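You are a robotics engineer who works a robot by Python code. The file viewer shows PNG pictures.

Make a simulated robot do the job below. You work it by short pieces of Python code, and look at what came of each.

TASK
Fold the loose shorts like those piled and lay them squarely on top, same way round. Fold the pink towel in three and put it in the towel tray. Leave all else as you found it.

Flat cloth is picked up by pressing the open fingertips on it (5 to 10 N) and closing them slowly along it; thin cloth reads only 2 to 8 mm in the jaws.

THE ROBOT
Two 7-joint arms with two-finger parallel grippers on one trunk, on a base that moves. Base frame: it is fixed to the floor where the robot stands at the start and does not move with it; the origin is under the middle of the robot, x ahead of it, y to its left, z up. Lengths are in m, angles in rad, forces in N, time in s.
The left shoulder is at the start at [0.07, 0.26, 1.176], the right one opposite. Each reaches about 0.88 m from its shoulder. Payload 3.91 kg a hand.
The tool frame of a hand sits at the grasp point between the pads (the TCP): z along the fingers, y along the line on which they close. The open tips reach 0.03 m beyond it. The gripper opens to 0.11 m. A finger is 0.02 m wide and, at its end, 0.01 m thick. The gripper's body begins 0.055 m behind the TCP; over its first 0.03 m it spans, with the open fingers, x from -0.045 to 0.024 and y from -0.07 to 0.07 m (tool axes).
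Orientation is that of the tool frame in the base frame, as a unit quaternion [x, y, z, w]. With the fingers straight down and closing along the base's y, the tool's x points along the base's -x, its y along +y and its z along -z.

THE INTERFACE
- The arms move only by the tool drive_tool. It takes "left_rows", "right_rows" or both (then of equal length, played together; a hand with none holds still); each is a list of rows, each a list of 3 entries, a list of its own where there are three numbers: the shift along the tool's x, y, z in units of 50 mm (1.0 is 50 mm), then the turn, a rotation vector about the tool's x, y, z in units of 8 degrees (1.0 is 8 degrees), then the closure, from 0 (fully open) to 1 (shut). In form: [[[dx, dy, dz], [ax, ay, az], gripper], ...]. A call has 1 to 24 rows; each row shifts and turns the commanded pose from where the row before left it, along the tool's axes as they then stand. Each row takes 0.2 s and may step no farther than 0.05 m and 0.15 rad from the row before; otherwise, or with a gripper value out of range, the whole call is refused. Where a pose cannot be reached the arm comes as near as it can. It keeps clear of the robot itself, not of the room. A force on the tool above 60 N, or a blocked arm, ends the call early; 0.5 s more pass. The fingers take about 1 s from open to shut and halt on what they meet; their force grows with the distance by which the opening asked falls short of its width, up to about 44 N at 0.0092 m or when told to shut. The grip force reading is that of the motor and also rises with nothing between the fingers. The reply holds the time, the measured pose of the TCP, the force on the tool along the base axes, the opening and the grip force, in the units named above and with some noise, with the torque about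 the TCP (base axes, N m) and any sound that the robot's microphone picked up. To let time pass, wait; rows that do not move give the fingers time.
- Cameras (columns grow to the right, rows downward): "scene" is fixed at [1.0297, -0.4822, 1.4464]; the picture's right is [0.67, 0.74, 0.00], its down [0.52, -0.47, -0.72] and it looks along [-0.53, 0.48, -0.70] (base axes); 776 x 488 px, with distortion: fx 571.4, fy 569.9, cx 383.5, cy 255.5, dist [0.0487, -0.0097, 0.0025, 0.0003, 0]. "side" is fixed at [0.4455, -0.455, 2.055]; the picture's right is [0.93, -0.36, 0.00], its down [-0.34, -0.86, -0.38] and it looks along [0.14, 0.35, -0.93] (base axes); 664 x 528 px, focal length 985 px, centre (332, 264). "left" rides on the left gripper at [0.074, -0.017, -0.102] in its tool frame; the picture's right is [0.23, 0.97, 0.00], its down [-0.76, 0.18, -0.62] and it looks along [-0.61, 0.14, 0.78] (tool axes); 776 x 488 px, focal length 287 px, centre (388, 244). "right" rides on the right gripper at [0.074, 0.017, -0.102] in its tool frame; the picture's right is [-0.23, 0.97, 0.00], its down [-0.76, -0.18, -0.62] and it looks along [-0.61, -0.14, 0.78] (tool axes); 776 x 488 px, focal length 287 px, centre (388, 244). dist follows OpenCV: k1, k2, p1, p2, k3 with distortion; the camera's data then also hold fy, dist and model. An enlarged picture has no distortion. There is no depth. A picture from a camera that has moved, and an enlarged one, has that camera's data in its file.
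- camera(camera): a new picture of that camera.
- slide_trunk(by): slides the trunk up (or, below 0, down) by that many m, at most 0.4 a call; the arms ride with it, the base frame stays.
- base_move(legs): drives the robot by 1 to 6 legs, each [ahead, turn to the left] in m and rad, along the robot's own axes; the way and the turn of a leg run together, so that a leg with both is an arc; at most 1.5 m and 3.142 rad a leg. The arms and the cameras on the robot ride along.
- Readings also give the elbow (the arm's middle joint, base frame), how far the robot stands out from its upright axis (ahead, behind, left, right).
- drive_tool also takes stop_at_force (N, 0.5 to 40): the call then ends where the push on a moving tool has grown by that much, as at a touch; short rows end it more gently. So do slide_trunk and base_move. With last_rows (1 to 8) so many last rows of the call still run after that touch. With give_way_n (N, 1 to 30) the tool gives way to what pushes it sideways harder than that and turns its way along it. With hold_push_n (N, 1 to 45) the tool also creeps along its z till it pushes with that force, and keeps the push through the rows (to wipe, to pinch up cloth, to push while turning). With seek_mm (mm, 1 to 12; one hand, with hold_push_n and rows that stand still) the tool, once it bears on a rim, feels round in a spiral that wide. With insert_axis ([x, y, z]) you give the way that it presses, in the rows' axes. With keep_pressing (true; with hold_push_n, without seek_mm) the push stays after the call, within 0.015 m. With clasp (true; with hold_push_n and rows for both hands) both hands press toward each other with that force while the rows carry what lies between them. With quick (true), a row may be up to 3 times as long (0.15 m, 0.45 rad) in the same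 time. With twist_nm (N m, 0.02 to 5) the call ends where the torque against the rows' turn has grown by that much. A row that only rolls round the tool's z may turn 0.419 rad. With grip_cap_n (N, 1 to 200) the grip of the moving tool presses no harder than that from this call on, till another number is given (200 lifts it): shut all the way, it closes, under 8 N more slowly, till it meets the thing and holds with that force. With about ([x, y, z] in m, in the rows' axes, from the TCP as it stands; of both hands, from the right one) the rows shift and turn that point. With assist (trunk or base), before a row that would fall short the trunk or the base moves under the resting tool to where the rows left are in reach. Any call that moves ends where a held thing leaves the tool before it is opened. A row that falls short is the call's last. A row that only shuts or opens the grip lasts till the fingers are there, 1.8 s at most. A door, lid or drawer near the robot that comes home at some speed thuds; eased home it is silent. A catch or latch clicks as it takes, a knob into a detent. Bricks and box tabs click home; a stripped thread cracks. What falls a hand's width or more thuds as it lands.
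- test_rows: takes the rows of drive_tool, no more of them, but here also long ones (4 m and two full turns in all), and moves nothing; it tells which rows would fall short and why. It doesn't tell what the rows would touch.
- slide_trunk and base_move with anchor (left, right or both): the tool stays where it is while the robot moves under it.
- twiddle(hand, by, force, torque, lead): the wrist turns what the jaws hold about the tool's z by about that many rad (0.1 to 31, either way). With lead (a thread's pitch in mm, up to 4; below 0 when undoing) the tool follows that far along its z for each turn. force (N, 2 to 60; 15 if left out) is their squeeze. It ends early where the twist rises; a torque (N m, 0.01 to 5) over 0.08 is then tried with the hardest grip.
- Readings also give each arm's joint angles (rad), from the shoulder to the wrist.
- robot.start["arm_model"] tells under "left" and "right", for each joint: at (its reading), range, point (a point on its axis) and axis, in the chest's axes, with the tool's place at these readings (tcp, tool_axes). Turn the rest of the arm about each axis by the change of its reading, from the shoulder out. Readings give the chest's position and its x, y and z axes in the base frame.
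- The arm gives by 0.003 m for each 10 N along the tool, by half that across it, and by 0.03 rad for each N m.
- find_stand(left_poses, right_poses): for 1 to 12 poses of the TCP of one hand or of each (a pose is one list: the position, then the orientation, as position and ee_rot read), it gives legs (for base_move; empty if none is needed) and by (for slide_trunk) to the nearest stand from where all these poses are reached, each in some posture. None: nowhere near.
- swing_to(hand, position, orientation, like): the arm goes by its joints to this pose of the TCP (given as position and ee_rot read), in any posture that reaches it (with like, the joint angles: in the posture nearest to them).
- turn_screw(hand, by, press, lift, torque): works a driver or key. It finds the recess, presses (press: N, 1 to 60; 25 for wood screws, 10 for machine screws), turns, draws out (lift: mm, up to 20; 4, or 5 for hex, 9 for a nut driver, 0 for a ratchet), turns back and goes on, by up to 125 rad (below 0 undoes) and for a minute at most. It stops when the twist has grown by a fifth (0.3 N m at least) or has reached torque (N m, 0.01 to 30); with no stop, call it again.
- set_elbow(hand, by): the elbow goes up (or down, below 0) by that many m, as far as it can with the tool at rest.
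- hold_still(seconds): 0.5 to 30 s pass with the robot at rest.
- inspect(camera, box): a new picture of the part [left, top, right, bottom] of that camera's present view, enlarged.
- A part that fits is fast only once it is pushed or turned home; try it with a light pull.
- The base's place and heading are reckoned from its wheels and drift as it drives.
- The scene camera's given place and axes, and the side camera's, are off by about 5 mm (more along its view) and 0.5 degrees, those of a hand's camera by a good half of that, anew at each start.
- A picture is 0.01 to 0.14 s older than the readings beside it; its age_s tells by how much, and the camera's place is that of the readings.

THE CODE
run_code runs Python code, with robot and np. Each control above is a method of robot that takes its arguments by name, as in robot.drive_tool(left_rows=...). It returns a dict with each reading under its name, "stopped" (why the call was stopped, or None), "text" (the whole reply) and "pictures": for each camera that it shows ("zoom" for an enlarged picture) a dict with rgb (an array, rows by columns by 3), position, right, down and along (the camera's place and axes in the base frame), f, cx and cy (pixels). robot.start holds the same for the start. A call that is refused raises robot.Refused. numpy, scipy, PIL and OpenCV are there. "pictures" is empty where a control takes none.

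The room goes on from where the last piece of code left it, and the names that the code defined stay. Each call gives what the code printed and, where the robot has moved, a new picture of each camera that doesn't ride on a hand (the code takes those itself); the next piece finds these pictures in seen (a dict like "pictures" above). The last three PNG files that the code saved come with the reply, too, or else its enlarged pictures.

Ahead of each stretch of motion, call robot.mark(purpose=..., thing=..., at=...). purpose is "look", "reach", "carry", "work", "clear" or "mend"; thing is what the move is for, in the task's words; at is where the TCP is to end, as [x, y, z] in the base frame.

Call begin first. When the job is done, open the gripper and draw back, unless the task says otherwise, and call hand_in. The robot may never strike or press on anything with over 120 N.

Request:
begin()

```text
The code runs in /workdir/runs/start0.
t: 0.0
left_position: [0.5507, 0.3131, 0.9882]
left_ee_rot: [0.0, 1.0, 0.0, 0.001]
left_wrist_force: [0.0, 0.0, 0.0]
left_torque: [0.0, 0.0, 0.0]
left_gripper_width: 0.11
left_grasp_force: 0.1
left_joint angles: [2.066, 0.607, -2.178, 1.691, -1.216, 0.361, 2.595]
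left_elbow: [0.364, 0.455, 1.315]
right_position: [0.3596, -0.1425, 1.0308]
right_ee_rot: [0.0, 1.0, 0.001, 0.001]
right_wrist_force: [0.0, 0.0, 0.0]
right_torque: [0.0, 0.0, 0.0]
right_gripper_width: 0.11
right_grasp_force: 0.1
right_joint angles: [2.164, 0.379, -1.813, 2.409, -1.145, 0.354, -2.674]
right_elbow: [0.375, -0.372, 1.372]
trunk travel left (down, up): [-0.686, 0.254]
robot x, y, heading: [0.0005, 0.0011, -0.005]
stands out: [0.6, 0.28, 0.54, 0.45]
chest position: [0.0002, 0.0001, 1.1755]
chest axes: [[1.0, 0.0, -0.0002], [0.0, 1.0, -0.0001], [0.0002, 0.0001, 1.0]]
at 0 s; pictures: scene, side
```

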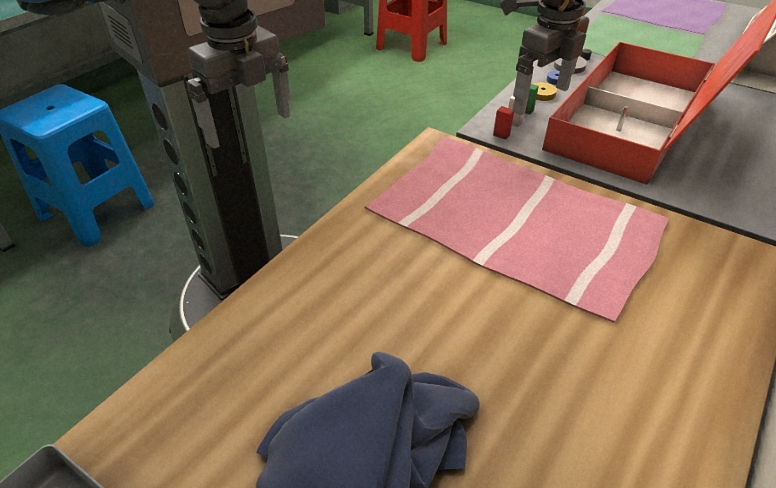

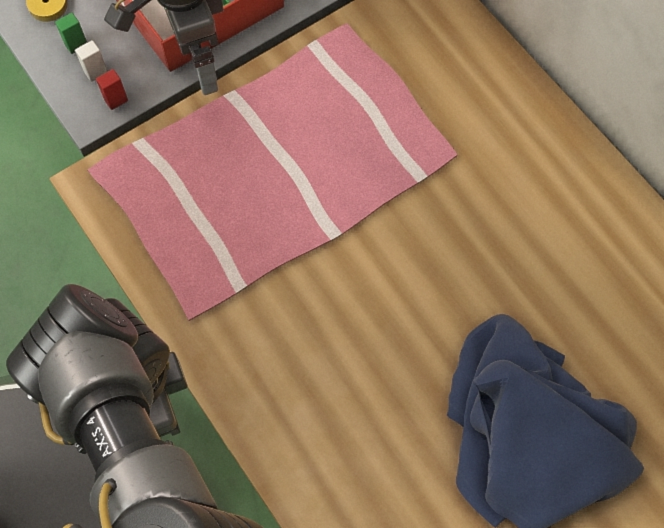

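```python
from PIL import Image
import cv2, os
print(os.getcwd())
print(robot.start.keys())
def save(p,name):
    Image.fromarray(np.asarray(p['rgb']).astype(np.uint8)).save(name)
L=robot.camera(camera='left'); R=robot.camera(camera='right')
print(L['text'])
for k,v in L['pictures'].items(): print(k,{a:b for a,b in v.items() if a!='rgb'})
for k,v in R['pictures'].items(): print(k,{a:b for a,b in v.items() if a!='rgb'})
for k,v in robot.start['pictures'].items(): print(k,{a:b for a,b in v.items() if a!='rgb'})
save(L['pictures']['left'],'l.png'); save(R['pictures']['right'],'r.png')
print(robot.start['arm_model'])
```

```text
/workdir/runs/start0
dict_keys(['stopped', 'text', 't', 'left_position', 'left_ee_rot', 'left_wrist_force', 'left_torque', 'left_gripper_width', 'left_grasp_force', 'left_joint angles', 'left_elbow', 'right_position', 'right_ee_rot', 'right_wrist_force', 'right_torque', 'right_gripper_width', 'right_grasp_force', 'right_joint angles', 'right_elbow', 'trunk travel left (down, up)', 'robot x, y, heading', 'stands out', 'chest position', 'chest axes', 'pictures', 'arm_model'])
taken
left {'position': array([0.477 , 0.296 , 1.0896]), 'right': array([-0.227 ,  0.9739, -0.0032]), 'down': array([0.76  , 0.1792, 0.6247]), 'along': array([ 0.609 ,  0.1393, -0.7809]), 'f': 287.3, 'cx': 388.0, 'cy': 244.0, 'age_s': 0.023}
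right {'position': array([ 0.2869, -0.1258,  1.1333]), 'right': array([ 2.274e-01,  9.738e-01, -2.000e-04]), 'down': array([ 0.7606, -0.1775,  0.6244]), 'along': array([ 0.6081, -0.1422, -0.781 ]), 'f': 287.3, 'cx': 388.0, 'cy': 244.0, 'age_s': 0.057}
scene {'position': array([ 1.0297, -0.4822,  1.4464]), 'right': array([0.6686, 0.7436, 0.    ]), 'down': array([ 0.518 , -0.4658, -0.7174]), 'along': array([-0.5335,  0.4797, -0.6966]), 'f': 571.4, 'cx': 383.5, 'cy': 255.5, 'fy': 569.9, 'dist': array([ 0.0487, -0.0097,  0.0025,  0.0003,  0.    ]), 'model': 'radial', 'age_s': 0.12}
right {'position': array([ 0.2869, -0.1258,  1.1333]), 'right': array([ 2.274e-01,  9.738e-01, -2.000e-04]), 'down': array([ 0.7606, -0.1775,  0.6244]), 'along': array([ 0.6081, -0.1422, -0.781 ]), 'f': 287.3, 'cx': 388.0, 'cy': 244.0, 'age_s': 0.057}
left {'position': array([0.477 , 0.296 , 1.0896]), 'right': array([-0.227 ,  0.9739, -0.0032]), 'down': array([0.76  , 0.1792, 0.6247]), 'along': array([ 0.609 ,  0.1393, -0.7809]), 'f': 287.3, 'cx': 388.0, 'cy': 244.0, 'age_s': 0.023}
side {'position': array([ 0.4455, -0.455 ,  2.055 ]), 'right': array([ 0.9319, -0.3626,  0.    ]), 'down': array([-0.3355, -0.8623, -0.3793]), 'along': array([ 0.1375,  0.3535, -0.9253]), 'f': 985.3, 'cx': 332.0, 'cy': 264.0, 'age_s': 0.059}
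{'left': {'at': [2.06717, 0.60772, -2.17782, 1.69157, -1.2158, 0.36111, 2.596], 'range': [[-1.15192, 2.96706], [-0.40143, 2.56563], [-2.56563, 2.56563], [0.03491, 2.51327], [-1.46608, 1.46608], [-2.00713, 2.00713], [-3.00197, 3.00197]], 'point': [[0.0698, 0.1877, 0.0001], [0.0698, 0.2601, 0.0001], [0.1517, 0.3249, 0.0445], [0.3641, 0.4552, 0.1395], [0.5263, 0.299, 0.0755], [0.5499, 0.3131, 0.003], [0.55, 0.3131, -0.052]], 'axis': [[0.0, -1.0, -0.0001], [-0.4765, -0.0001, 0.8792], [-0.7218, -0.5709, -0.3912], [0.105, 0.4684, -0.8773], [-0.799, -0.4855, -0.3548], [-0.5187, 0.8549, -0.0018], [-0.0024, 0.0007, 1.0]], 'slides': [False, False, False, False, False, False, False], 'tcp': [0.5504, 0.313, -0.187], 'tool_axes': [[-1.0, 0.0001, -0.0024], [0.0001, 1.0, -0.0007], [0.0024, -0.0007, -1.0]]}, 'right': {'at': [2.16473, 0.37856, -1.81427, 2.40838, -1.14581, 0.35448, -2.67315], 'range': [[-1.15192, 2.96706], [-0.40143, 2.56563], [-2.56563, 2.56563], [0.03491, 2.51327], [-1.46608, 1.46608], [-2.00713, 2.00713], [-3.00197, 3.00197]], 'point': [[0.0698, -0.1879, 0.0001], [0.0698, -0.2602, 0.0001], [0.1572, -0.3022, 0.0591], [0.3746, -0.3721, 0.1969], [0.3348, -0.1552, 0.1182], [0.359, -0.143, 0.0455], [0.359, -0.1429, -0.0095]], 'axis': [[0.0, -1.0, -0.0001], [0.5597, 0.0001, -0.8287], [0.77, -0.3696, 0.5201], [-0.4694, 0.2239, 0.8541], [0.8364, 0.4227, 0.3489], [-0.4513, 0.8924, 0.0008], [0.0013, 0.0015, -1.0]], 'slides': [False, False, False, False, False, False, False], 'tcp': [0.3592, -0.1427, -0.1445], 'tool_axes': [[-1.0, 0.0002, -0.0013], [0.0002, 1.0, 0.0015], [0.0013, 0.0015, -1.0]]}}
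at 0 s; pictures: l.png, r.png
```

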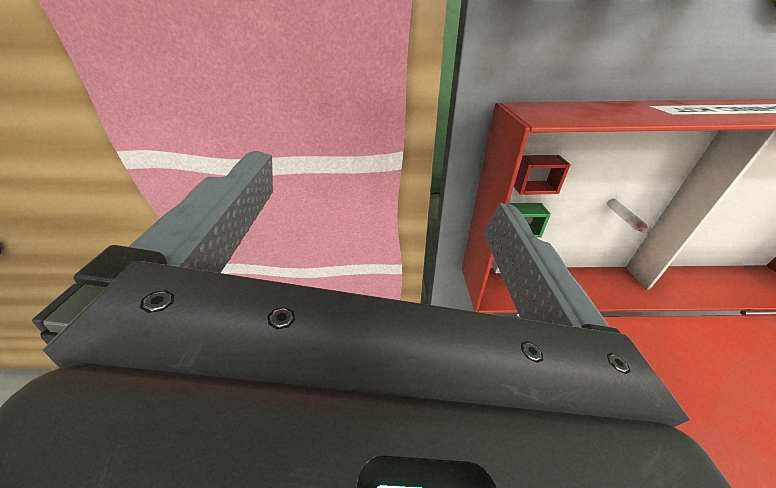

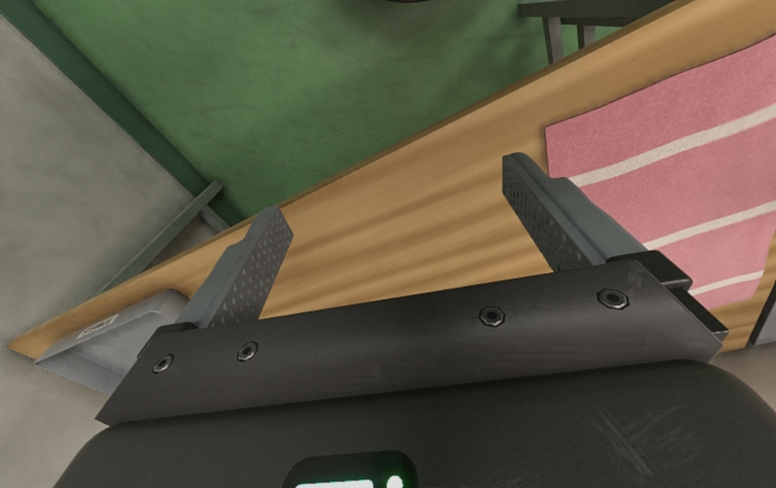

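```python
from scipy.spatial.transform import Rotation as Rot
def ray(p,uv):
    u,v=uv
    f=p['f']; fy=p.get('fy',f)
    if 'dist' in p and p['dist'] is not None:
        K=np.array([[f,0,p['cx']],[0,fy,p['cy']],[0,0,1.]])
        xy=cv2.undistortPoints(np.array([[[u,v]]],float),K,np.array(p['dist'],float))[0,0]
    else: xy=((u-p['cx'])/f,(v-p['cy'])/fy)
    d=np.array(p['along'])+xy[0]*np.array(p['right'])+xy[1]*np.array(p['down'])
    return np.array(p['position']),d/np.linalg.norm(d)
def onz(p,uv,z):
    o,d=ray(p,uv); return o+d*(z-o[2])/d[2]
def proj(p,P):
    P=np.atleast_2d(P)-np.array(p['position'])
    z=P@np.array(p['along']); x=P@np.array(p['right'])/z; y=P@np.array(p['down'])/z
    if 'dist' in p and p['dist'] is not None:
        k1,k2,p1,p2,k3=p['dist']; r2=x*x+y*y; k=1+k1*r2+k2*r2*r2+k3*r2**3
        x,y=x*k+2*p1*x*y+p2*(r2+2*x*x), y*k+p1*(r2+2*y*y)+2*p2*x*y
    return np.stack([p['cx']+p['f']*x,p['cy']+p.get('fy',p['f'])*y],-1)
def tri(*obs):
    A=np.zeros((3,3)); b=np.zeros(3); rs=[]
    for p,uv in obs:
        o,d=ray(p,uv); M=np.eye(3)-np.outer(d,d); A+=M; b+=M@o; rs.append((o,M))
    X=np.linalg.solve(A,b)
    return X,[float(np.linalg.norm(M@(X-o))) for o,M in rs]
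np.set_printoptions(precision=4,suppress=True)
S0=robot.start['pictures']['scene']; D0=robot.start['pictures']['side']; L0=L['pictures']['left']; R0=R['pictures']['right']
for a,b in [((365,208),(189,320)),((443,137),(89,170)),((668,217),(346,24)),((616,321),(457,155)),((430,127),(51,179))]:
    print(tri((S0,a),(D0,b)))
print(tri((S0,(365,208)),(D0,(189,320)),(R0,(545,126))))
z=robot.inspect(camera='right',box=[0,240,240,420]); save(z['pictures']['zoom'],'z1.png')
z=robot.inspect(camera='scene',box=[220,320,520,488]); save(z['pictures']['zoom'],'z2.png')
z=robot.inspect(camera='side',box=[420,290,664,528]); save(z['pictures']['zoom'],'z3.png')
```

```text
(array([0.4234, 0.0183, 0.8012]), [0.00043673612403628793, 0.0004367361240363011])
(array([0.3607, 0.283 , 0.8055]), [4.8750885959271264e-05, 4.875088595908801e-05])
(array([0.7938, 0.3814, 0.8078]), [0.000317371728360902, 0.00031737172836100475])
(array([0.8603, 0.1157, 0.8053]), [0.0007782877650911618, 0.0007782877650911365])
(array([0.3068, 0.2966, 0.7974]), [0.002910323230154572, 0.0029103232301545957])
(array([0.4223, 0.0205, 0.7997]), [0.0005541009316013082, 0.002107231321990387, 0.002419157626374729])
at 0 s; pictures: z1.png, z2.png, z3.png
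```

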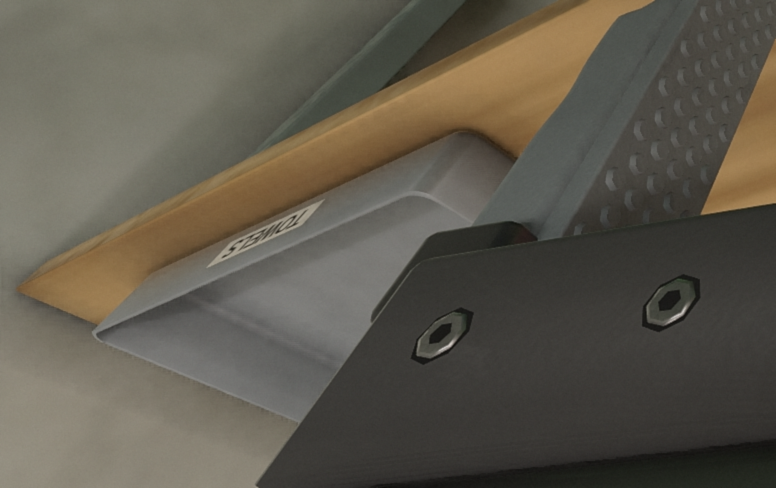

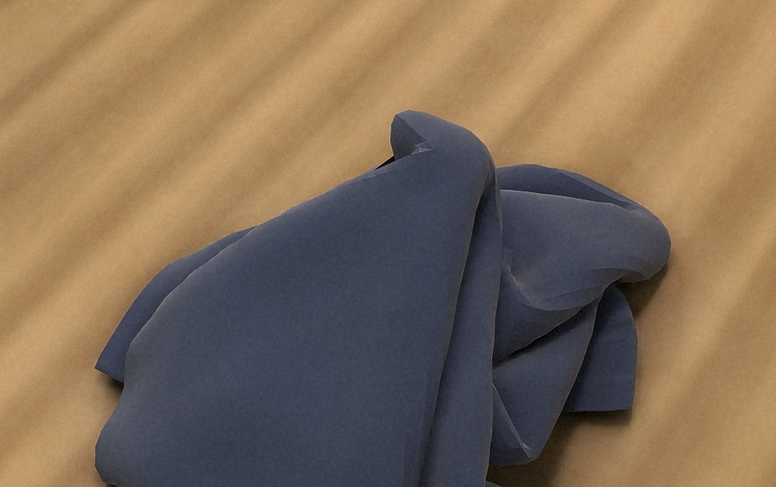

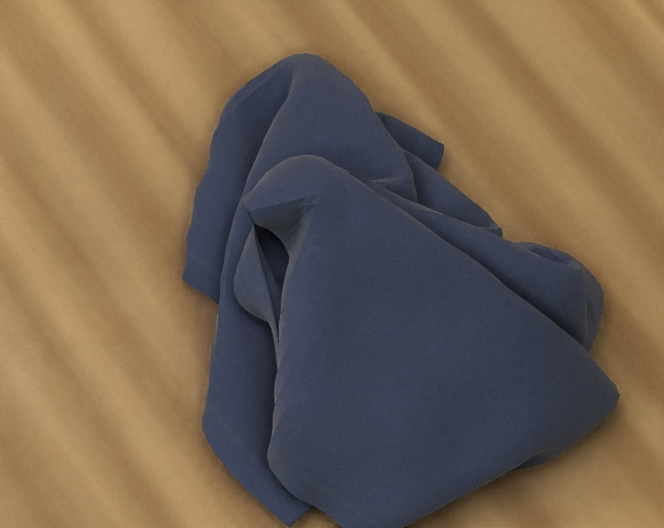

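```python
from PIL import ImageDraw
def topview(p,z=0.80,xr=(0.1,1.2),yr=(-1.3,0.5),res=0.002,grid=0.1,name=None):
    # image: up = +x, left = +y
    xs=np.arange(xr[1],xr[0],-res); ys=np.arange(yr[1],yr[0],-res)
    X,Y=np.meshgrid(xs,ys,indexing='ij')
    P=np.stack([X.ravel(),Y.ravel(),np.full(X.size,z)],-1)
    uv=proj(p,P).astype(np.float32)
    dep=(P-np.array(p['position']))@np.array(p['along'])
    uv[dep<0.02]=-10
    im=cv2.remap(np.asarray(p['rgb']).astype(np.uint8),uv[:,0].reshape(X.shape),uv[:,1].reshape(X.shape),cv2.INTER_CUBIC)
    I=Image.fromarray(im)
    if grid:
        d=ImageDraw.Draw(I,'RGBA')
        for x in np.arange(np.ceil(xr[0]/grid)*grid,xr[1],grid):
            r=(xr[1]-x)/res; d.line([(0,r),(len(ys),r)],fill=(255,255,0,70)); d.text((2,r-10),'%.2f'%x,fill=(255,255,0,255))
        for y in np.arange(np.ceil(yr[0]/grid)*grid,yr[1],grid):
            c=(yr[1]-y)/res; d.line([(c,0),(c,len(xs))],fill=(255,255,0,70)); d.text((c+2,2),'%.2f'%y,fill=(255,255,0,255))
    if name: I.save(name)
    return I
topview(S0,name='t1.png'); topview(D0,name='t2.png'); topview(R0,name='t3.png')
```

```text
at 0 s; pictures: t1.png, t2.png, t3.png
```

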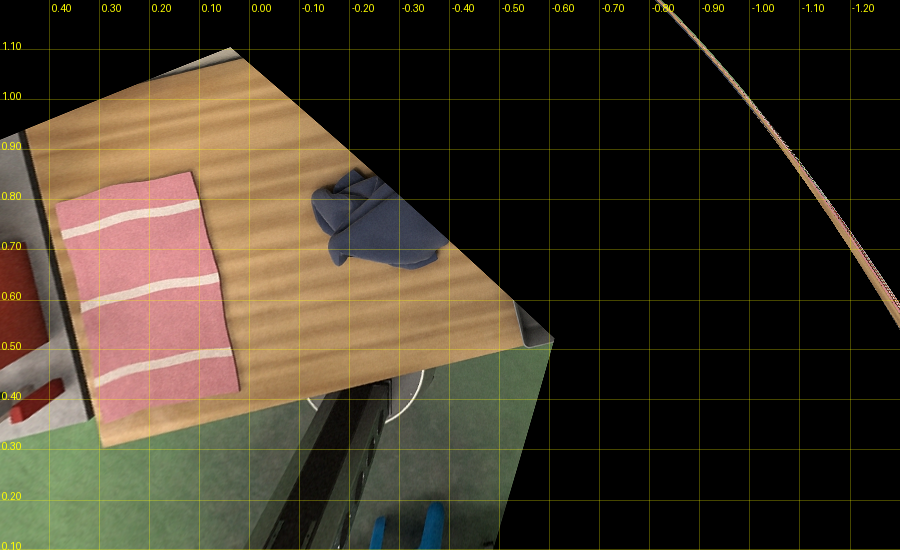

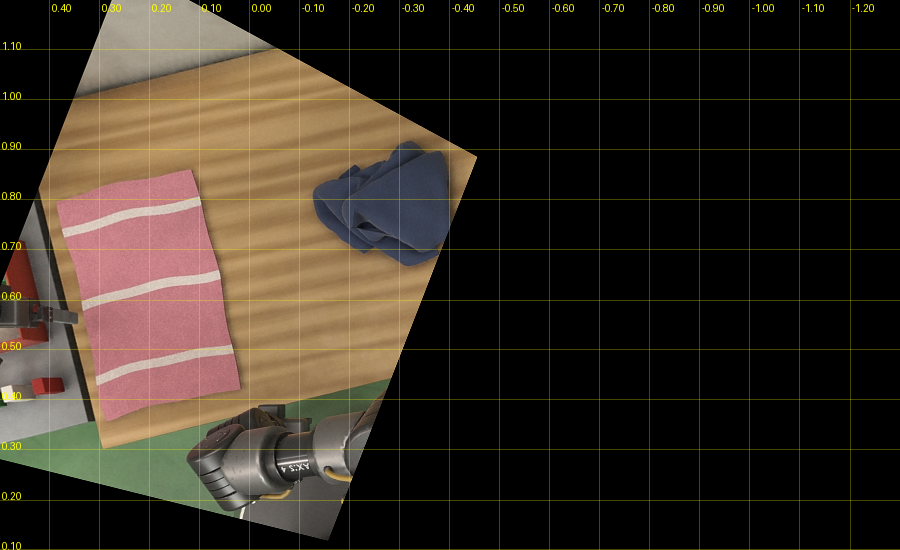

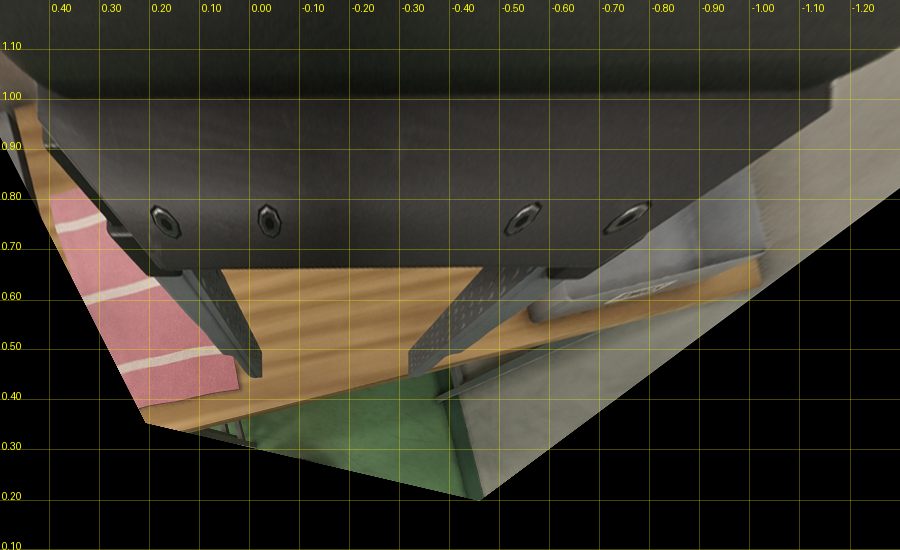

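```python
z=robot.inspect(camera='scene',box=[60,0,420,360]); save(z['pictures']['zoom'],'z1.png')
z=robot.inspect(camera='right',box=[0,0,388,300]); save(z['pictures']['zoom'],'z2.png')
z=robot.inspect(camera='right',box=[330,0,776,200]); save(z['pictures']['zoom'],'z3.png')
for uv in [(51,179),(275,527)]: print(onz(D0,uv,0.80))
for uv in [(430,127),(54,444),(775,372),(745,487)]: print(onz(S0,uv,0.80))
for uv in [(484,0),(663,196)]: print(onz(D0,uv,0.80))
print(onz(R0,(6,347),0.8))
```

```text
[0.3058 0.292  0.8   ]
[ 0.4382 -0.2786  0.8   ]
[0.3098 0.2971 0.8   ]
[ 0.5116 -0.5457  0.8   ]
[1.0429 0.1997 0.8   ]
[1.0846 0.0155 0.8   ]
[1.011  0.3504 0.8   ]
[ 1.1067 -0.0485  0.8   ]
[ 0.6331 -1.0239  0.8   ]
at 0 s; pictures: z1.png, z2.png, z3.png
```

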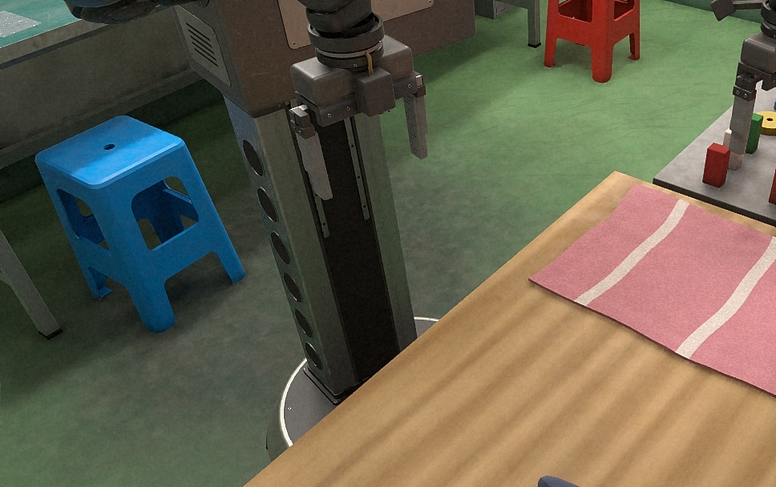

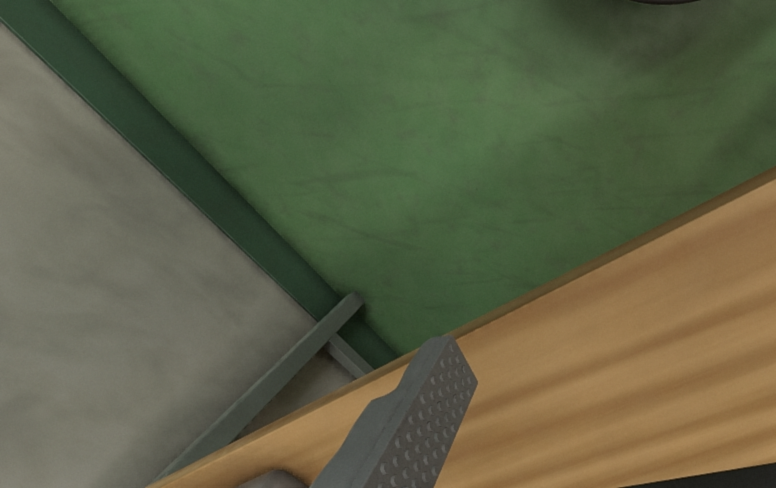

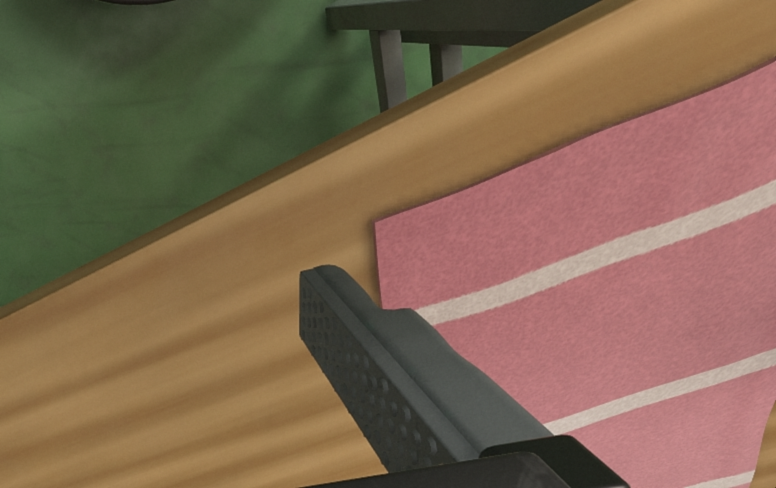

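```python
TH=0.233
RW=Rot.from_euler('z',TH).as_matrix()
def W2B(p): return (RW@np.array(p,float).T).T
def B2W(p): return (RW.T@np.array(p,float).T).T
for uv in [(88,243),(148,207),(45,218),(8,249),(420,58),(385,55)]: print('floor',B2W(onz(S0,uv,0.0)))
for uv in [(163,87),(322,25),(190,80)]:
    o,d=ray(S0,uv); print([ (o+d*(x-o[0])/d[0]).round(3) for x in (0.0,0.05,0.1,0.15)])
for uv in [(222,296),(280,250),(203,275),(183,300)]:
    print([onz(S0,uv,z).round(3) for z in (0.15,0.2,0.25,0.3)])
print(B2W(onz(R0,(221,183),0)), B2W(onz(R0,(0,15),0)),B2W(onz(R0,(200,200),0)))
print(onz(R0,(415,2),0.1),onz(R0,(415,2),0.2))
def topW(p,z=0.80,ur=(0.3,1.1),vr=(-1.2,0.25),res=0.002,grid=0.1,name=None,gain=1.0,gam=1.0):
    us=np.arange(ur[1],ur[0],-res); vs=np.arange(vr[1],vr[0],-res)
    U,V=np.meshgrid(us,vs,indexing='ij')
    P=W2B(np.stack([U.ravel(),V.ravel(),np.full(U.size,z)],-1))
    uv=proj(p,P).astype(np.float32)
    Q=P-np.array(p['position']); dep=Q@np.array(p['along'])
    uv[dep<0.4*np.linalg.norm(Q,axis=1)]=-10
    im=cv2.remap(np.asarray(p['rgb']).astype(np.uint8),uv[:,0].reshape(U.shape),uv[:,1].reshape(U.shape),cv2.INTER_CUBIC)
    im=(np.clip((im/255.*gain),0,1)**gam*255).astype(np.uint8)
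    I=Image.fromarray(im)
    if grid:
        d=ImageDraw.Draw(I,'RGBA')
        for x in np.arange(np.ceil(ur[0]/grid)*grid,ur[1],grid):
            r=(ur[1]-x)/res; d.line([(0,r),(len(vs),r)],fill=(255,255,0,50)); d.text((2,r-10),'%.2f'%x,fill=(255,255,0,255))
        for y in np.arange(np.ceil(vr[0]/grid)*grid,vr[1],grid):
            c=(vr[1]-y)/res; d.line([(c,0),(c,len(us))],fill=(255,255,0,50)); d.text((c+2,2),'%.2f'%y,fill=(255,255,0,255))
    if name: I.save(name)
    return I
topW(D0,name='t1.png',res=0.0015)
```

```text
floor [-0.8895 -0.0444  0.    ]
floor [-0.8805  0.2162  0.    ]
floor [-1.1457 -0.0493  0.    ]
floor [-1.0945 -0.2243  0.    ]
floor [-0.6983  1.9486  0.    ]
floor [-0.8816  1.8681 -0.    ]
[array([ 0.   , -0.119,  0.915]), array([ 0.05 , -0.137,  0.941]), array([ 0.1  , -0.154,  0.966]), array([ 0.15 , -0.172,  0.992])]
[array([0.   , 0.261, 0.93 ]), array([0.05 , 0.225, 0.955]), array([0.1  , 0.189, 0.98 ]), array([0.15 , 0.153, 1.005])]
[array([ 0.   , -0.064,  0.911]), array([ 0.05 , -0.084,  0.937]), array([ 0.1  , -0.105,  0.963]), array([ 0.15 , -0.125,  0.989])]
[array([-0.159, -0.07 ,  0.15 ]), array([-0.113, -0.086,  0.2  ]), array([-0.067, -0.102,  0.25 ]), array([-0.021, -0.118,  0.3  ])]
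[array([-0.21 ,  0.175,  0.15 ]), array([-0.162,  0.15 ,  0.2  ]), array([-0.114,  0.125,  0.25 ]), array([-0.067,  0.099,  0.3  ])]
[array([-0.276, -0.068,  0.15 ]), array([-0.226, -0.084,  0.2  ]), array([-0.176, -0.1  ,  0.25 ]), array([-0.125, -0.116,  0.3  ])]
[array([-0.223, -0.164,  0.15 ]), array([-0.175, -0.177,  0.2  ]), array([-0.126, -0.189,  0.25 ]), array([-0.078, -0.201,  0.3  ])]
[ 0.4376 -1.0882  0.    ] [-0.2825 -1.2611  0.    ] [ 0.4568 -1.2373  0.    ]
[ 0.278  -0.0477  0.1   ] [ 0.2789 -0.0552  0.2   ]
at 0 s; pictures: t1.png
```

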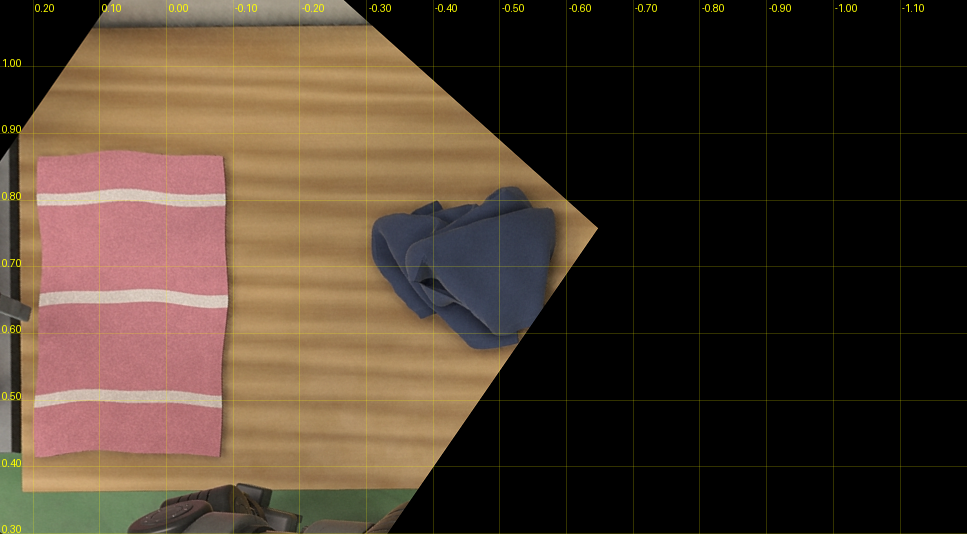

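```python
st=robot.start
def upd(r):
    global st
    st=dict(st); st.update({k:v for k,v in r.items() if k!='pictures'})
    return r
def pose(h):
    return B2W(st[h+'_position']), RW.T@Rot.from_quat(st[h+'_ee_rot']).as_matrix()
def brief(r=None):
    r=st
    print('t',r['t'],'stopped',r.get('stopped'))
    for h in ('left','right'):
        p,Rm=pose(h)
        print(h,'W',p,'z',Rm[:,2].round(2),'y',Rm[:,1].round(2),'w',r[h+'_gripper_width'],'gf',r[h+'_grasp_force'],'F',B2W(r[h+'_wrist_force']).round(1),'q',r[h+'_joint angles'])
    x,y,a=r['robot x, y, heading']; print('base W',B2W([x,y,0])[:2],round(a-TH,4),'chest z',r['chest position'][2])
def cam(c,name=None):
    p=robot.camera(camera=c)['pictures'][c]
    if name: save(p,name)
    return p
def zoom(c,box,name=None):
    p=robot.inspect(camera=c,box=[int(b) for b in box])['pictures']['zoom']
    if name: save(p,name)
    return p
def mark(purpose,thing,atW): robot.mark(purpose=purpose,thing=thing,at=[float(x) for x in W2B(atW)])
mark('reach','loose shorts',[0.70,-0.74,0.99])
r=upd(robot.base_move(legs=[[0,-0.89],[0.42,0]]))
print(r['text']); brief()
L1=cam('left','l.png'); R1=cam('right','r.png')
```

```text
t: 5.0
left_position: [0.8578, -0.5359, 0.9893]
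left_ee_rot: [0.423, 0.906, -0.001, 0.002]
left_wrist_force: [-0.4, 0.7, -0.1]
left_torque: [-0.1, -0.05, -0.01]
left_gripper_width: 0.11
left_grasp_force: 0.1
left_joint angles: [2.066, 0.607, -2.176, 1.689, -1.218, 0.361, 2.595]
left_elbow: [0.848, -0.303, 1.315]
right_position: [0.3854, -0.6812, 1.0315]
right_ee_rot: [0.423, 0.906, 0.0, 0.001]
right_wrist_force: [-0.1, 0.3, 0.2]
right_torque: [-0.03, 0.0, 0.0]
right_gripper_width: 0.11
right_grasp_force: 0.1
right_joint angles: [2.164, 0.379, -1.813, 2.41, -1.147, 0.354, -2.672]
right_elbow: [0.22, -0.842, 1.372]
trunk travel left (down, up): [-0.686, 0.254]
robot x, y, heading: [0.2648, -0.3166, -0.878]
stands out: [0.6, 0.28, 0.54, 0.45]
chest position: [0.2643, -0.3142, 1.1755]
chest axes: [[0.6418, -0.7668, 0.0016], [0.7668, 0.6418, -0.0001], [-0.0009, 0.0013, 1.0]]
t 5.0 stopped None
left W [ 0.7109 -0.7195  0.9893] z [ 0. -0. -1.] y [ 0.89  0.45 -0.  ] w 0.11 gf 0.1 F [-0.2  0.8 -0.1] q [2.066, 0.607, -2.176, 1.689, -1.218, 0.361, 2.595]
right W [ 0.2177 -0.7518  1.0315] z [ 0. -0. -1.] y [0.89 0.45 0.  ] w 0.11 gf 0.1 F [-0.   0.3  0.2] q [2.164, 0.379, -1.813, 2.41, -1.147, 0.354, -2.672]
base W [ 0.1845 -0.3692] -1.111 chest z 1.1755
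at 5 s; pictures: scene, side, l.png, r.png
```

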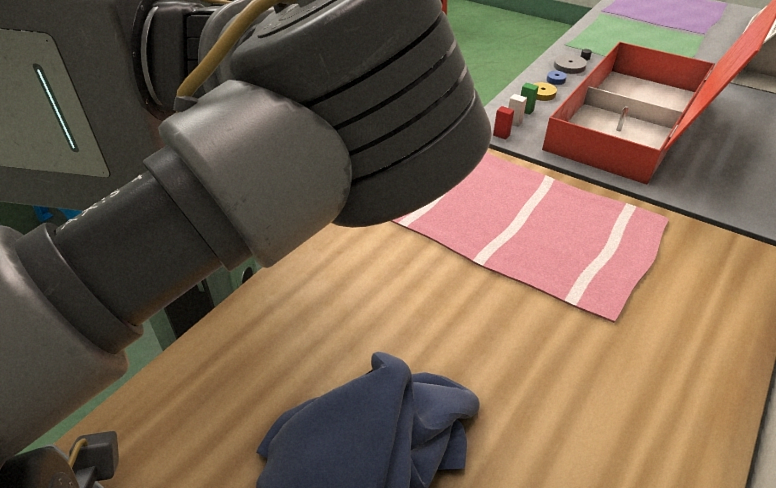

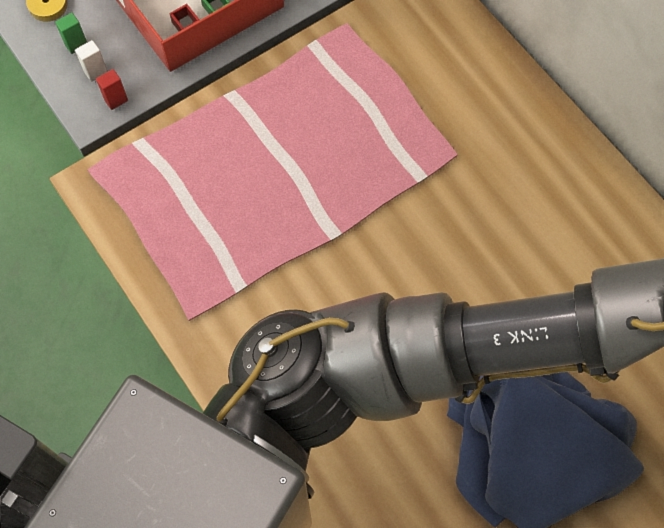

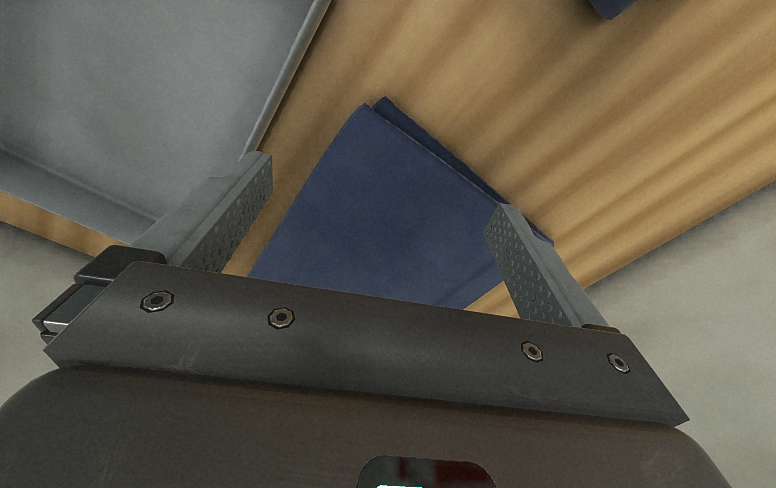

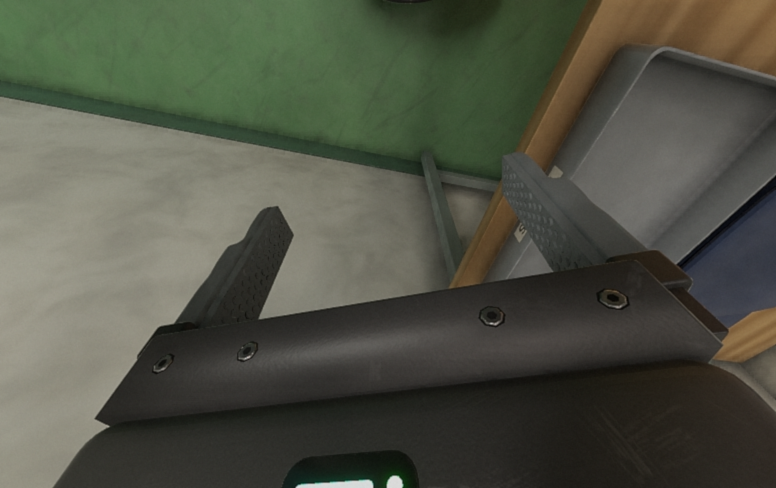

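```python
Z1=zoom('left',[240,70,580,320],'z1.png')
Z2=zoom('left',[330,80,450,170],'z2.png')
topW(L1,z=0.82,ur=(0.35,1.1),vr=(-1.2,-0.5),res=0.001,name='t1.png',gam=0.8)
```

```text
at 5 s; pictures: z1.png, z2.png, t1.png
```

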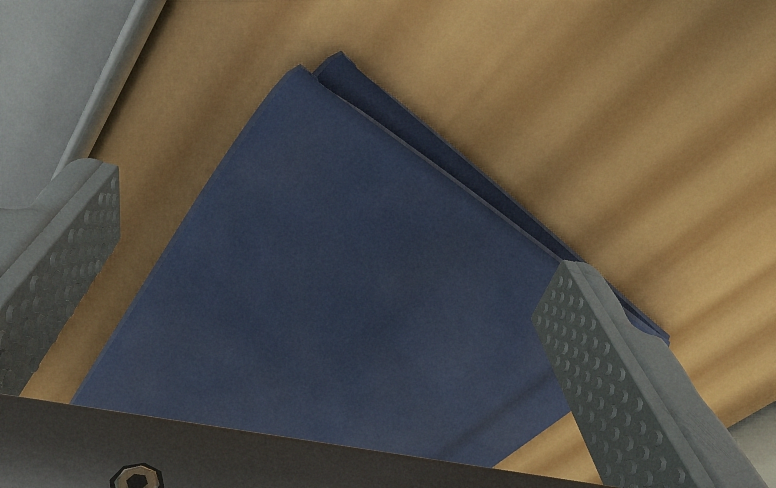

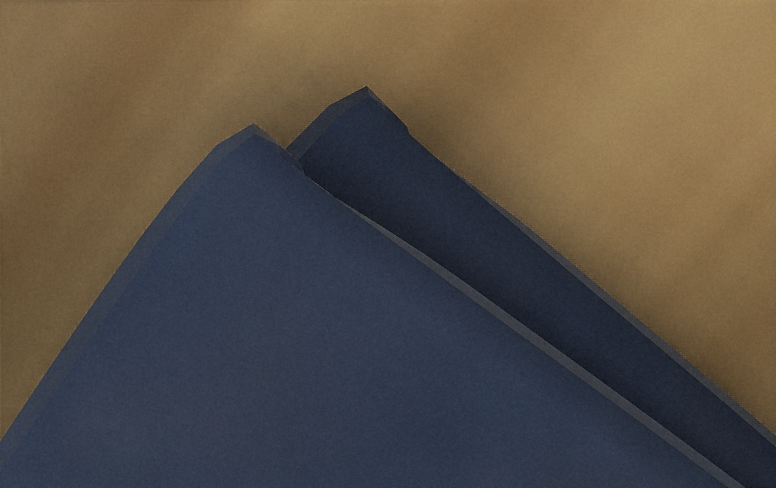

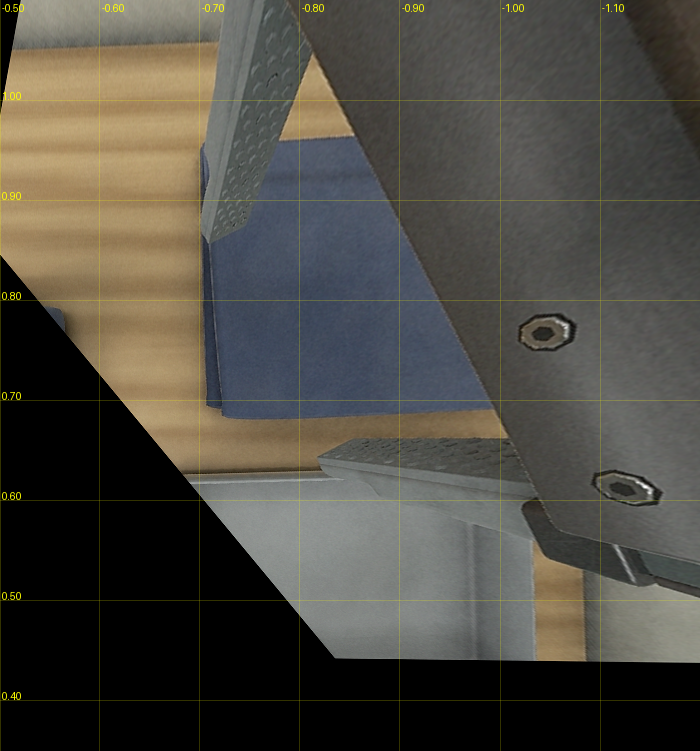

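```python
from scipy.spatial.transform import Slerp
Rdown=np.diag([-1.,1,-1])
def ori(yaw=0,pitch=0,roll=0,lean=None):
    # degrees, W frame. pitch>0: fingers point forward (along the yawed +u); roll>0: fingers point to the yawed +v
    M=Rot.from_euler('z',yaw,degrees=True).as_matrix()@Rot.from_euler('y',-pitch,degrees=True).as_matrix()@Rot.from_euler('x',roll,degrees=True).as_matrix()@Rdown
    if lean is not None:   # (azimuth the fingers point to, angle)
        a,b=np.radians(lean); M=Rot.from_rotvec(b*np.array([np.sin(a),-np.cos(a),0])).as_matrix()@M
    return M
CAMT={}
for h,p in (('left',L0),('right',R0)):
    P0=np.array(robot.start[h+'_position']); M0=Rot.from_quat(robot.start[h+'_ee_rot']).as_matrix()
    CAMT[h]=dict(position=M0.T@(p['position']-P0),right=M0.T@p['right'],down=M0.T@p['down'],along=M0.T@p['along'])
def vcam(h,pW,MW):
    c=CAMT[h]; M=RW@MW; P=W2B(pW)
    return dict(position=P+M@c['position'],right=M@c['right'],down=M@c['down'],along=M@c['along'],f=287.3,cx=388.,cy=244.)
grip={'left':0.0,'right':0.0}
def rows_from(h,poses,start=None):
    p,M=pose(h) if start is None else start
    rows=[]
    for (q,N,g) in poses:
        d=M.T@(np.array(q)-p)/0.05; a=Rot.from_matrix(M.T@N).as_rotvec()/np.radians(8)
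        rows.append([[float(x) for x in d],[float(x) for x in a],float(np.clip(g,0,1))]); p,M=np.array(q),N
    return rows
def seg(p0,M0,g0,p1,M1,g1,n,ease=True):
    out=[]; sl=Slerp([0,1],Rot.from_matrix([M0,M1]))
    for i in range(1,n+1):
        s=i/n
        if ease: s=0.5*s+0.5*(0.5-0.5*np.cos(np.pi*s))
        out.append((np.array(p0)*(1-s)+np.array(p1)*s,sl(min(s,1)).as_matrix(),g0+(g1-g0)*i/n))
    return out
def spline(h,wps,n=None,step=0.04,astep=0.115,start=None,g0=None,ease=True):
    # smooth path through waypoints [(p,M,g),...]
    from scipy.interpolate import PchipInterpolator
    p,M=pose(h) if start is None else start
    g=grip[h] if g0 is None else g0
    Ps=[p]+[np.array(w[0],float) for w in wps]; Ms=[M]+[w[1] for w in wps]; Gs=[g]+[w[2] for w in wps]
    c=[max(np.linalg.norm(Ps[i+1]-Ps[i])/step,Rot.from_matrix(Ms[i].T@Ms[i+1]).magnitude()/astep,1e-3) for i in range(len(wps))]
    T=np.concatenate([[0],np.cumsum(c)])
    if n is None: n=max(1,int(np.ceil(T[-1]*(1.12 if ease else 1.0))))
    f=PchipInterpolator(T,np.array(Ps)); sl=Slerp(T,Rot.from_matrix(Ms))
    out=[]
    for i in range(1,n+1):
        s=i/n
        if ease: s=0.6*s+0.4*(0.5-0.5*np.cos(np.pi*s))
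        t=min(s*T[-1],T[-1]); out.append((f(t),sl(t).as_matrix(),float(np.interp(t,T,Gs))))
    return out
def play(left=None,right=None,test=False,**kw):
    paths={k:v for k,v in (('left',left),('right',right)) if v is not None}
    n=max(len(v) for v in paths.values())
    for k in paths: paths[k]=list(paths[k])+[paths[k][-1]]*(n-len(paths[k]))
    rows={k:rows_from(k,v) for k,v in paths.items()}
    if test:
        idx=np.unique(np.linspace(0,n-1,min(n,24)).round().astype(int))
        r=robot.test_rows(**{k+'_rows':rows_from(k,[v[i] for i in idx]) for k,v in paths.items()}); print(r['text']); return r
    nch=int(np.ceil(n/24)); m=int(np.ceil(n/nch))
    for i in range(0,n,m):
        r=upd(robot.drive_tool(**{k+'_rows':v[i:i+m] for k,v in rows.items()},**kw))
        for k in rows: grip[k]=rows[k][i:i+m][-1][2]
        if r['stopped']: print('STOP',r['stopped']); break
    return r
def go(left=None,right=None,test=False,n=None,step=0.04,astep=0.115,**kw):
    W={k:v for k,v in (('left',left),('right',right)) if v is not None}
    if n is None: n=max(len(spline(k,v,step=step,astep=astep)) for k,v in W.items())
    return play(**{k:spline(k,v,n=n,step=step,astep=astep) for k,v in W.items()},test=test,**kw)
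pile=np.array([[0.68,-0.70,0.82],[0.96,-0.70,0.82],[0.96,-1.05,0.82],[0.68,-1.05,0.82]])
for p,o in [((0.72,-0.74,1.17),ori(-64,10)),((0.75,-0.76,1.17),ori(-70,8)),((0.76,-0.78,1.15),ori(-75,5))]:
    print(proj(vcam('left',p,o),W2B(pile)).round())
    go(left=[(p,o,0)],test=True)
```

```text
[[396. -30.]
 [535. 128.]
 [391. 242.]
 [273. 174.]]
every row is in reach
[[375. -57.]
 [543.  98.]
 [402. 239.]
 [276. 177.]]
every row is in reach
[[363. -61.]
 [556.  84.]
 [416. 249.]
 [280. 194.]]
every row is in reach
at 5 s; pictures: scene, side
```

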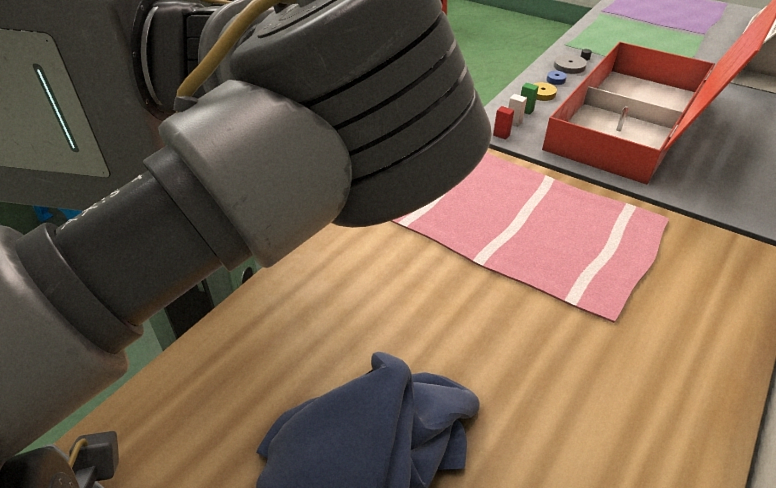

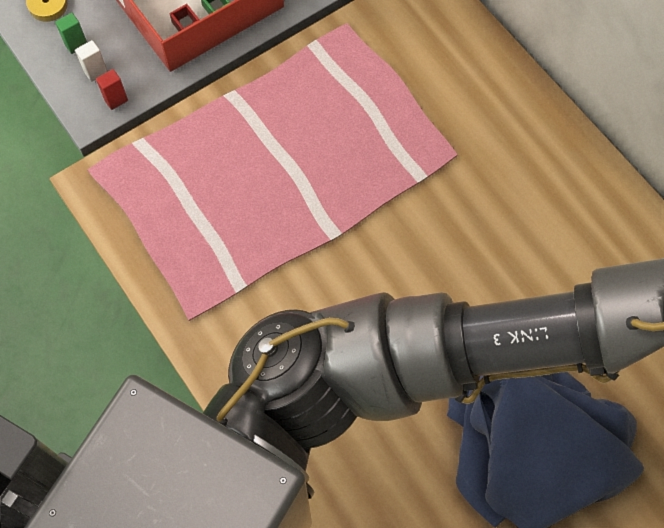

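```python
for p,o in [((0.71,-0.75,1.14),ori(-64,1)),((0.71,-0.76,1.13),ori(-68,0))]:
    print(proj(vcam('left',p,o),W2B(pile)).round())
p,o=(0.71,-0.75,1.14),ori(-66,1)
mark('look','piled shorts',p)
go(left=[(p,o,0)]); brief()
L2=cam('left','l.png')
uv=proj(L2,W2B(pile)); print(uv)
Z2=zoom('left',[230,0,630,290],'z1.png')
topW(Z2,z=0.82,ur=(0.6,1.05),vr=(-1.15,-0.62),res=0.0006,name='t1.png',gain=1.4,gam=0.8,grid=0.05)
```

```text
[[397.  29.]
 [534. 170.]
 [391. 287.]
 [270. 219.]]
[[398.  25.]
 [549. 161.]
 [406. 292.]
 [280. 229.]]
t 6.5 stopped None
left W [ 0.7107 -0.7525  1.1398] z [ 0.   -0.01 -1.  ] y [ 0.91  0.41 -0.  ] w 0.11 gf 0.1 F [-0.3  0.2  0. ] q [2.334, 0.414, -2.3, 1.414, -1.323, 0.726, 2.361]
right W [ 0.2183 -0.7535  1.0307] z [ 0.  0. -1.] y [0.89 0.45 0.  ] w 0.11 gf 0.1 F [-0.1  0.1  0.2] q [2.162, 0.379, -1.813, 2.41, -1.147, 0.353, -2.672]
base W [ 0.1846 -0.3693] -1.111 chest z 1.1759
[[396.2934  27.1722]
 [539.5648 164.8692]
 [398.089  287.4963]
 [275.2608 222.6065]]
at 7 s; pictures: scene, side, l.png, z1.png, t1.png
```

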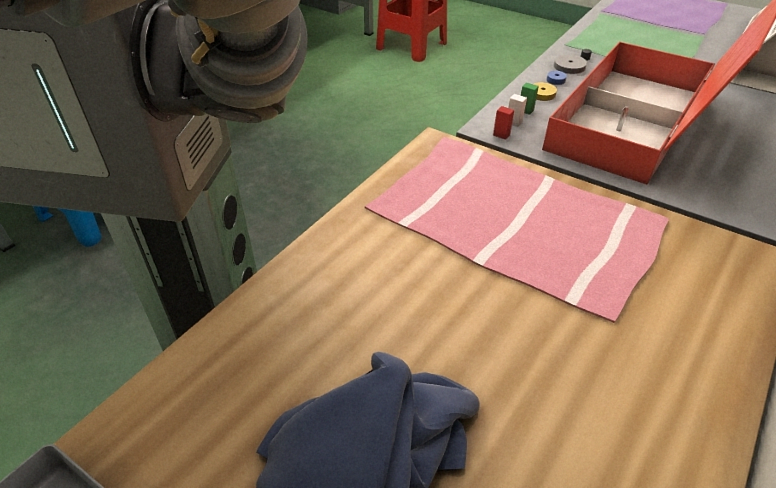

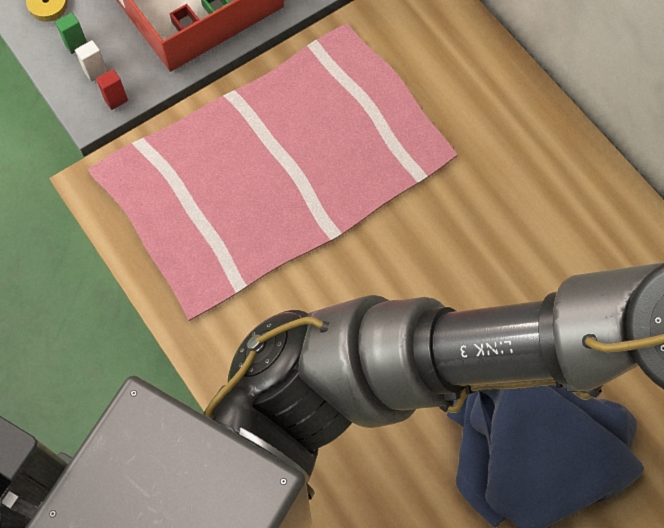

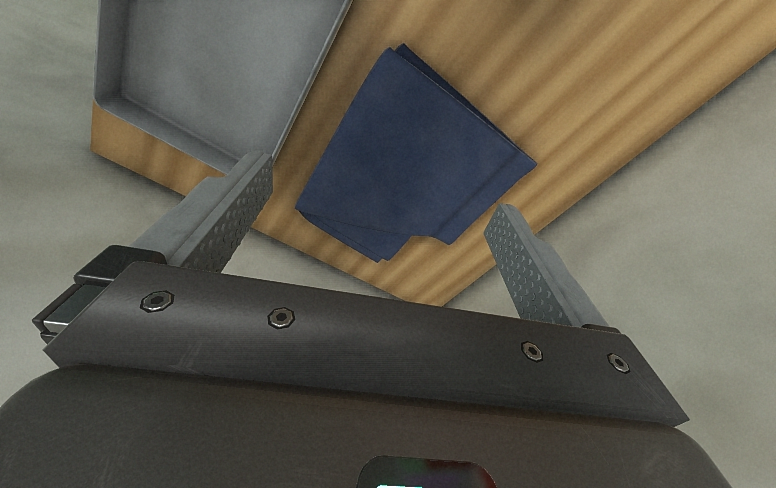

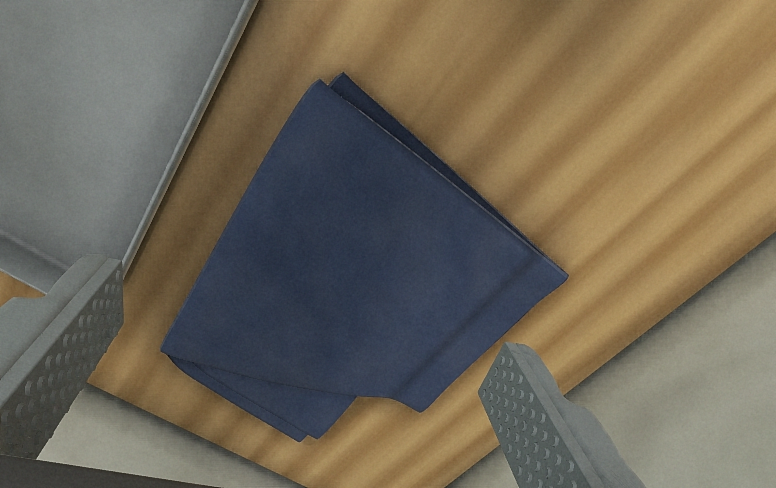

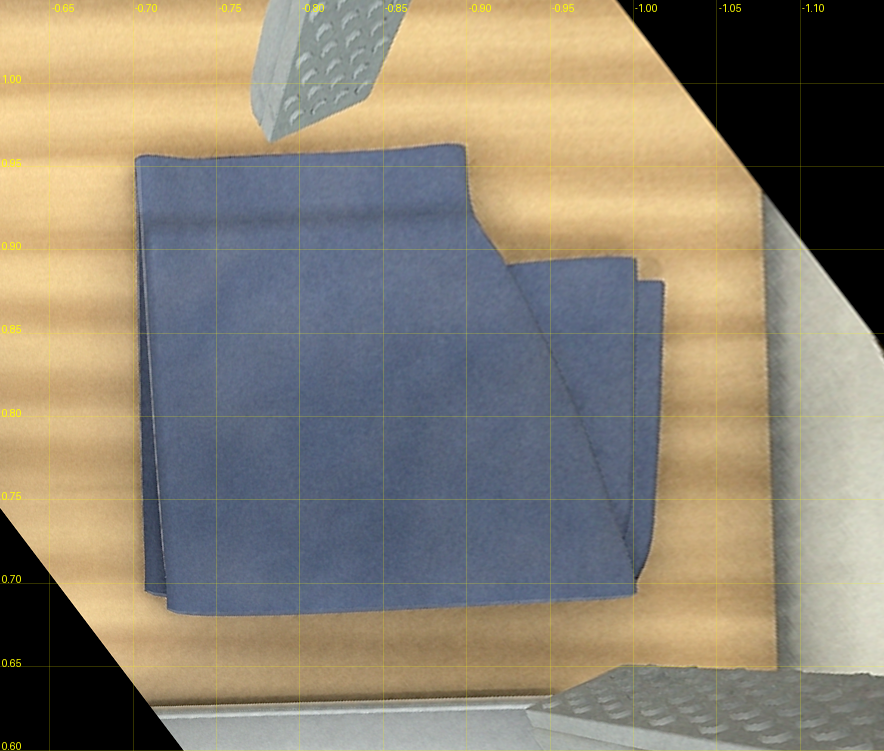

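```python
Za=zoom('left',[285,180,415,275],'z1.png')
Zb=zoom('left',[375,30,545,180],'z2.png')
Zc=zoom('left',[380,130,550,270],'z3.png')
for n in ('z1','z2','z3'):
    a=np.asarray(Image.open(n+'.png')).astype(float)/255
    Image.fromarray((np.clip(a*2.0,0,1)**0.9*255).astype(np.uint8)).save(n+'.png')
for a,b in [((365,103),(389,47)),((385,96),(404,43)),((554,243),(537,164))]:
    X,e=tri((L1,a),(L2,b)); print(B2W(X),e)
```

```text
[ 0.6847 -0.7199  0.8273] [0.0002556744529261859, 0.00025567445292615937]
[ 0.6966 -0.7067  0.815 ] [0.0005878537312524036, 0.0005878537312524295]
[ 0.96   -0.7014  0.8139] [0.00026276275396269977, 0.0002627627539626434]
at 7 s; pictures: z1.png, z2.png, z3.png
```

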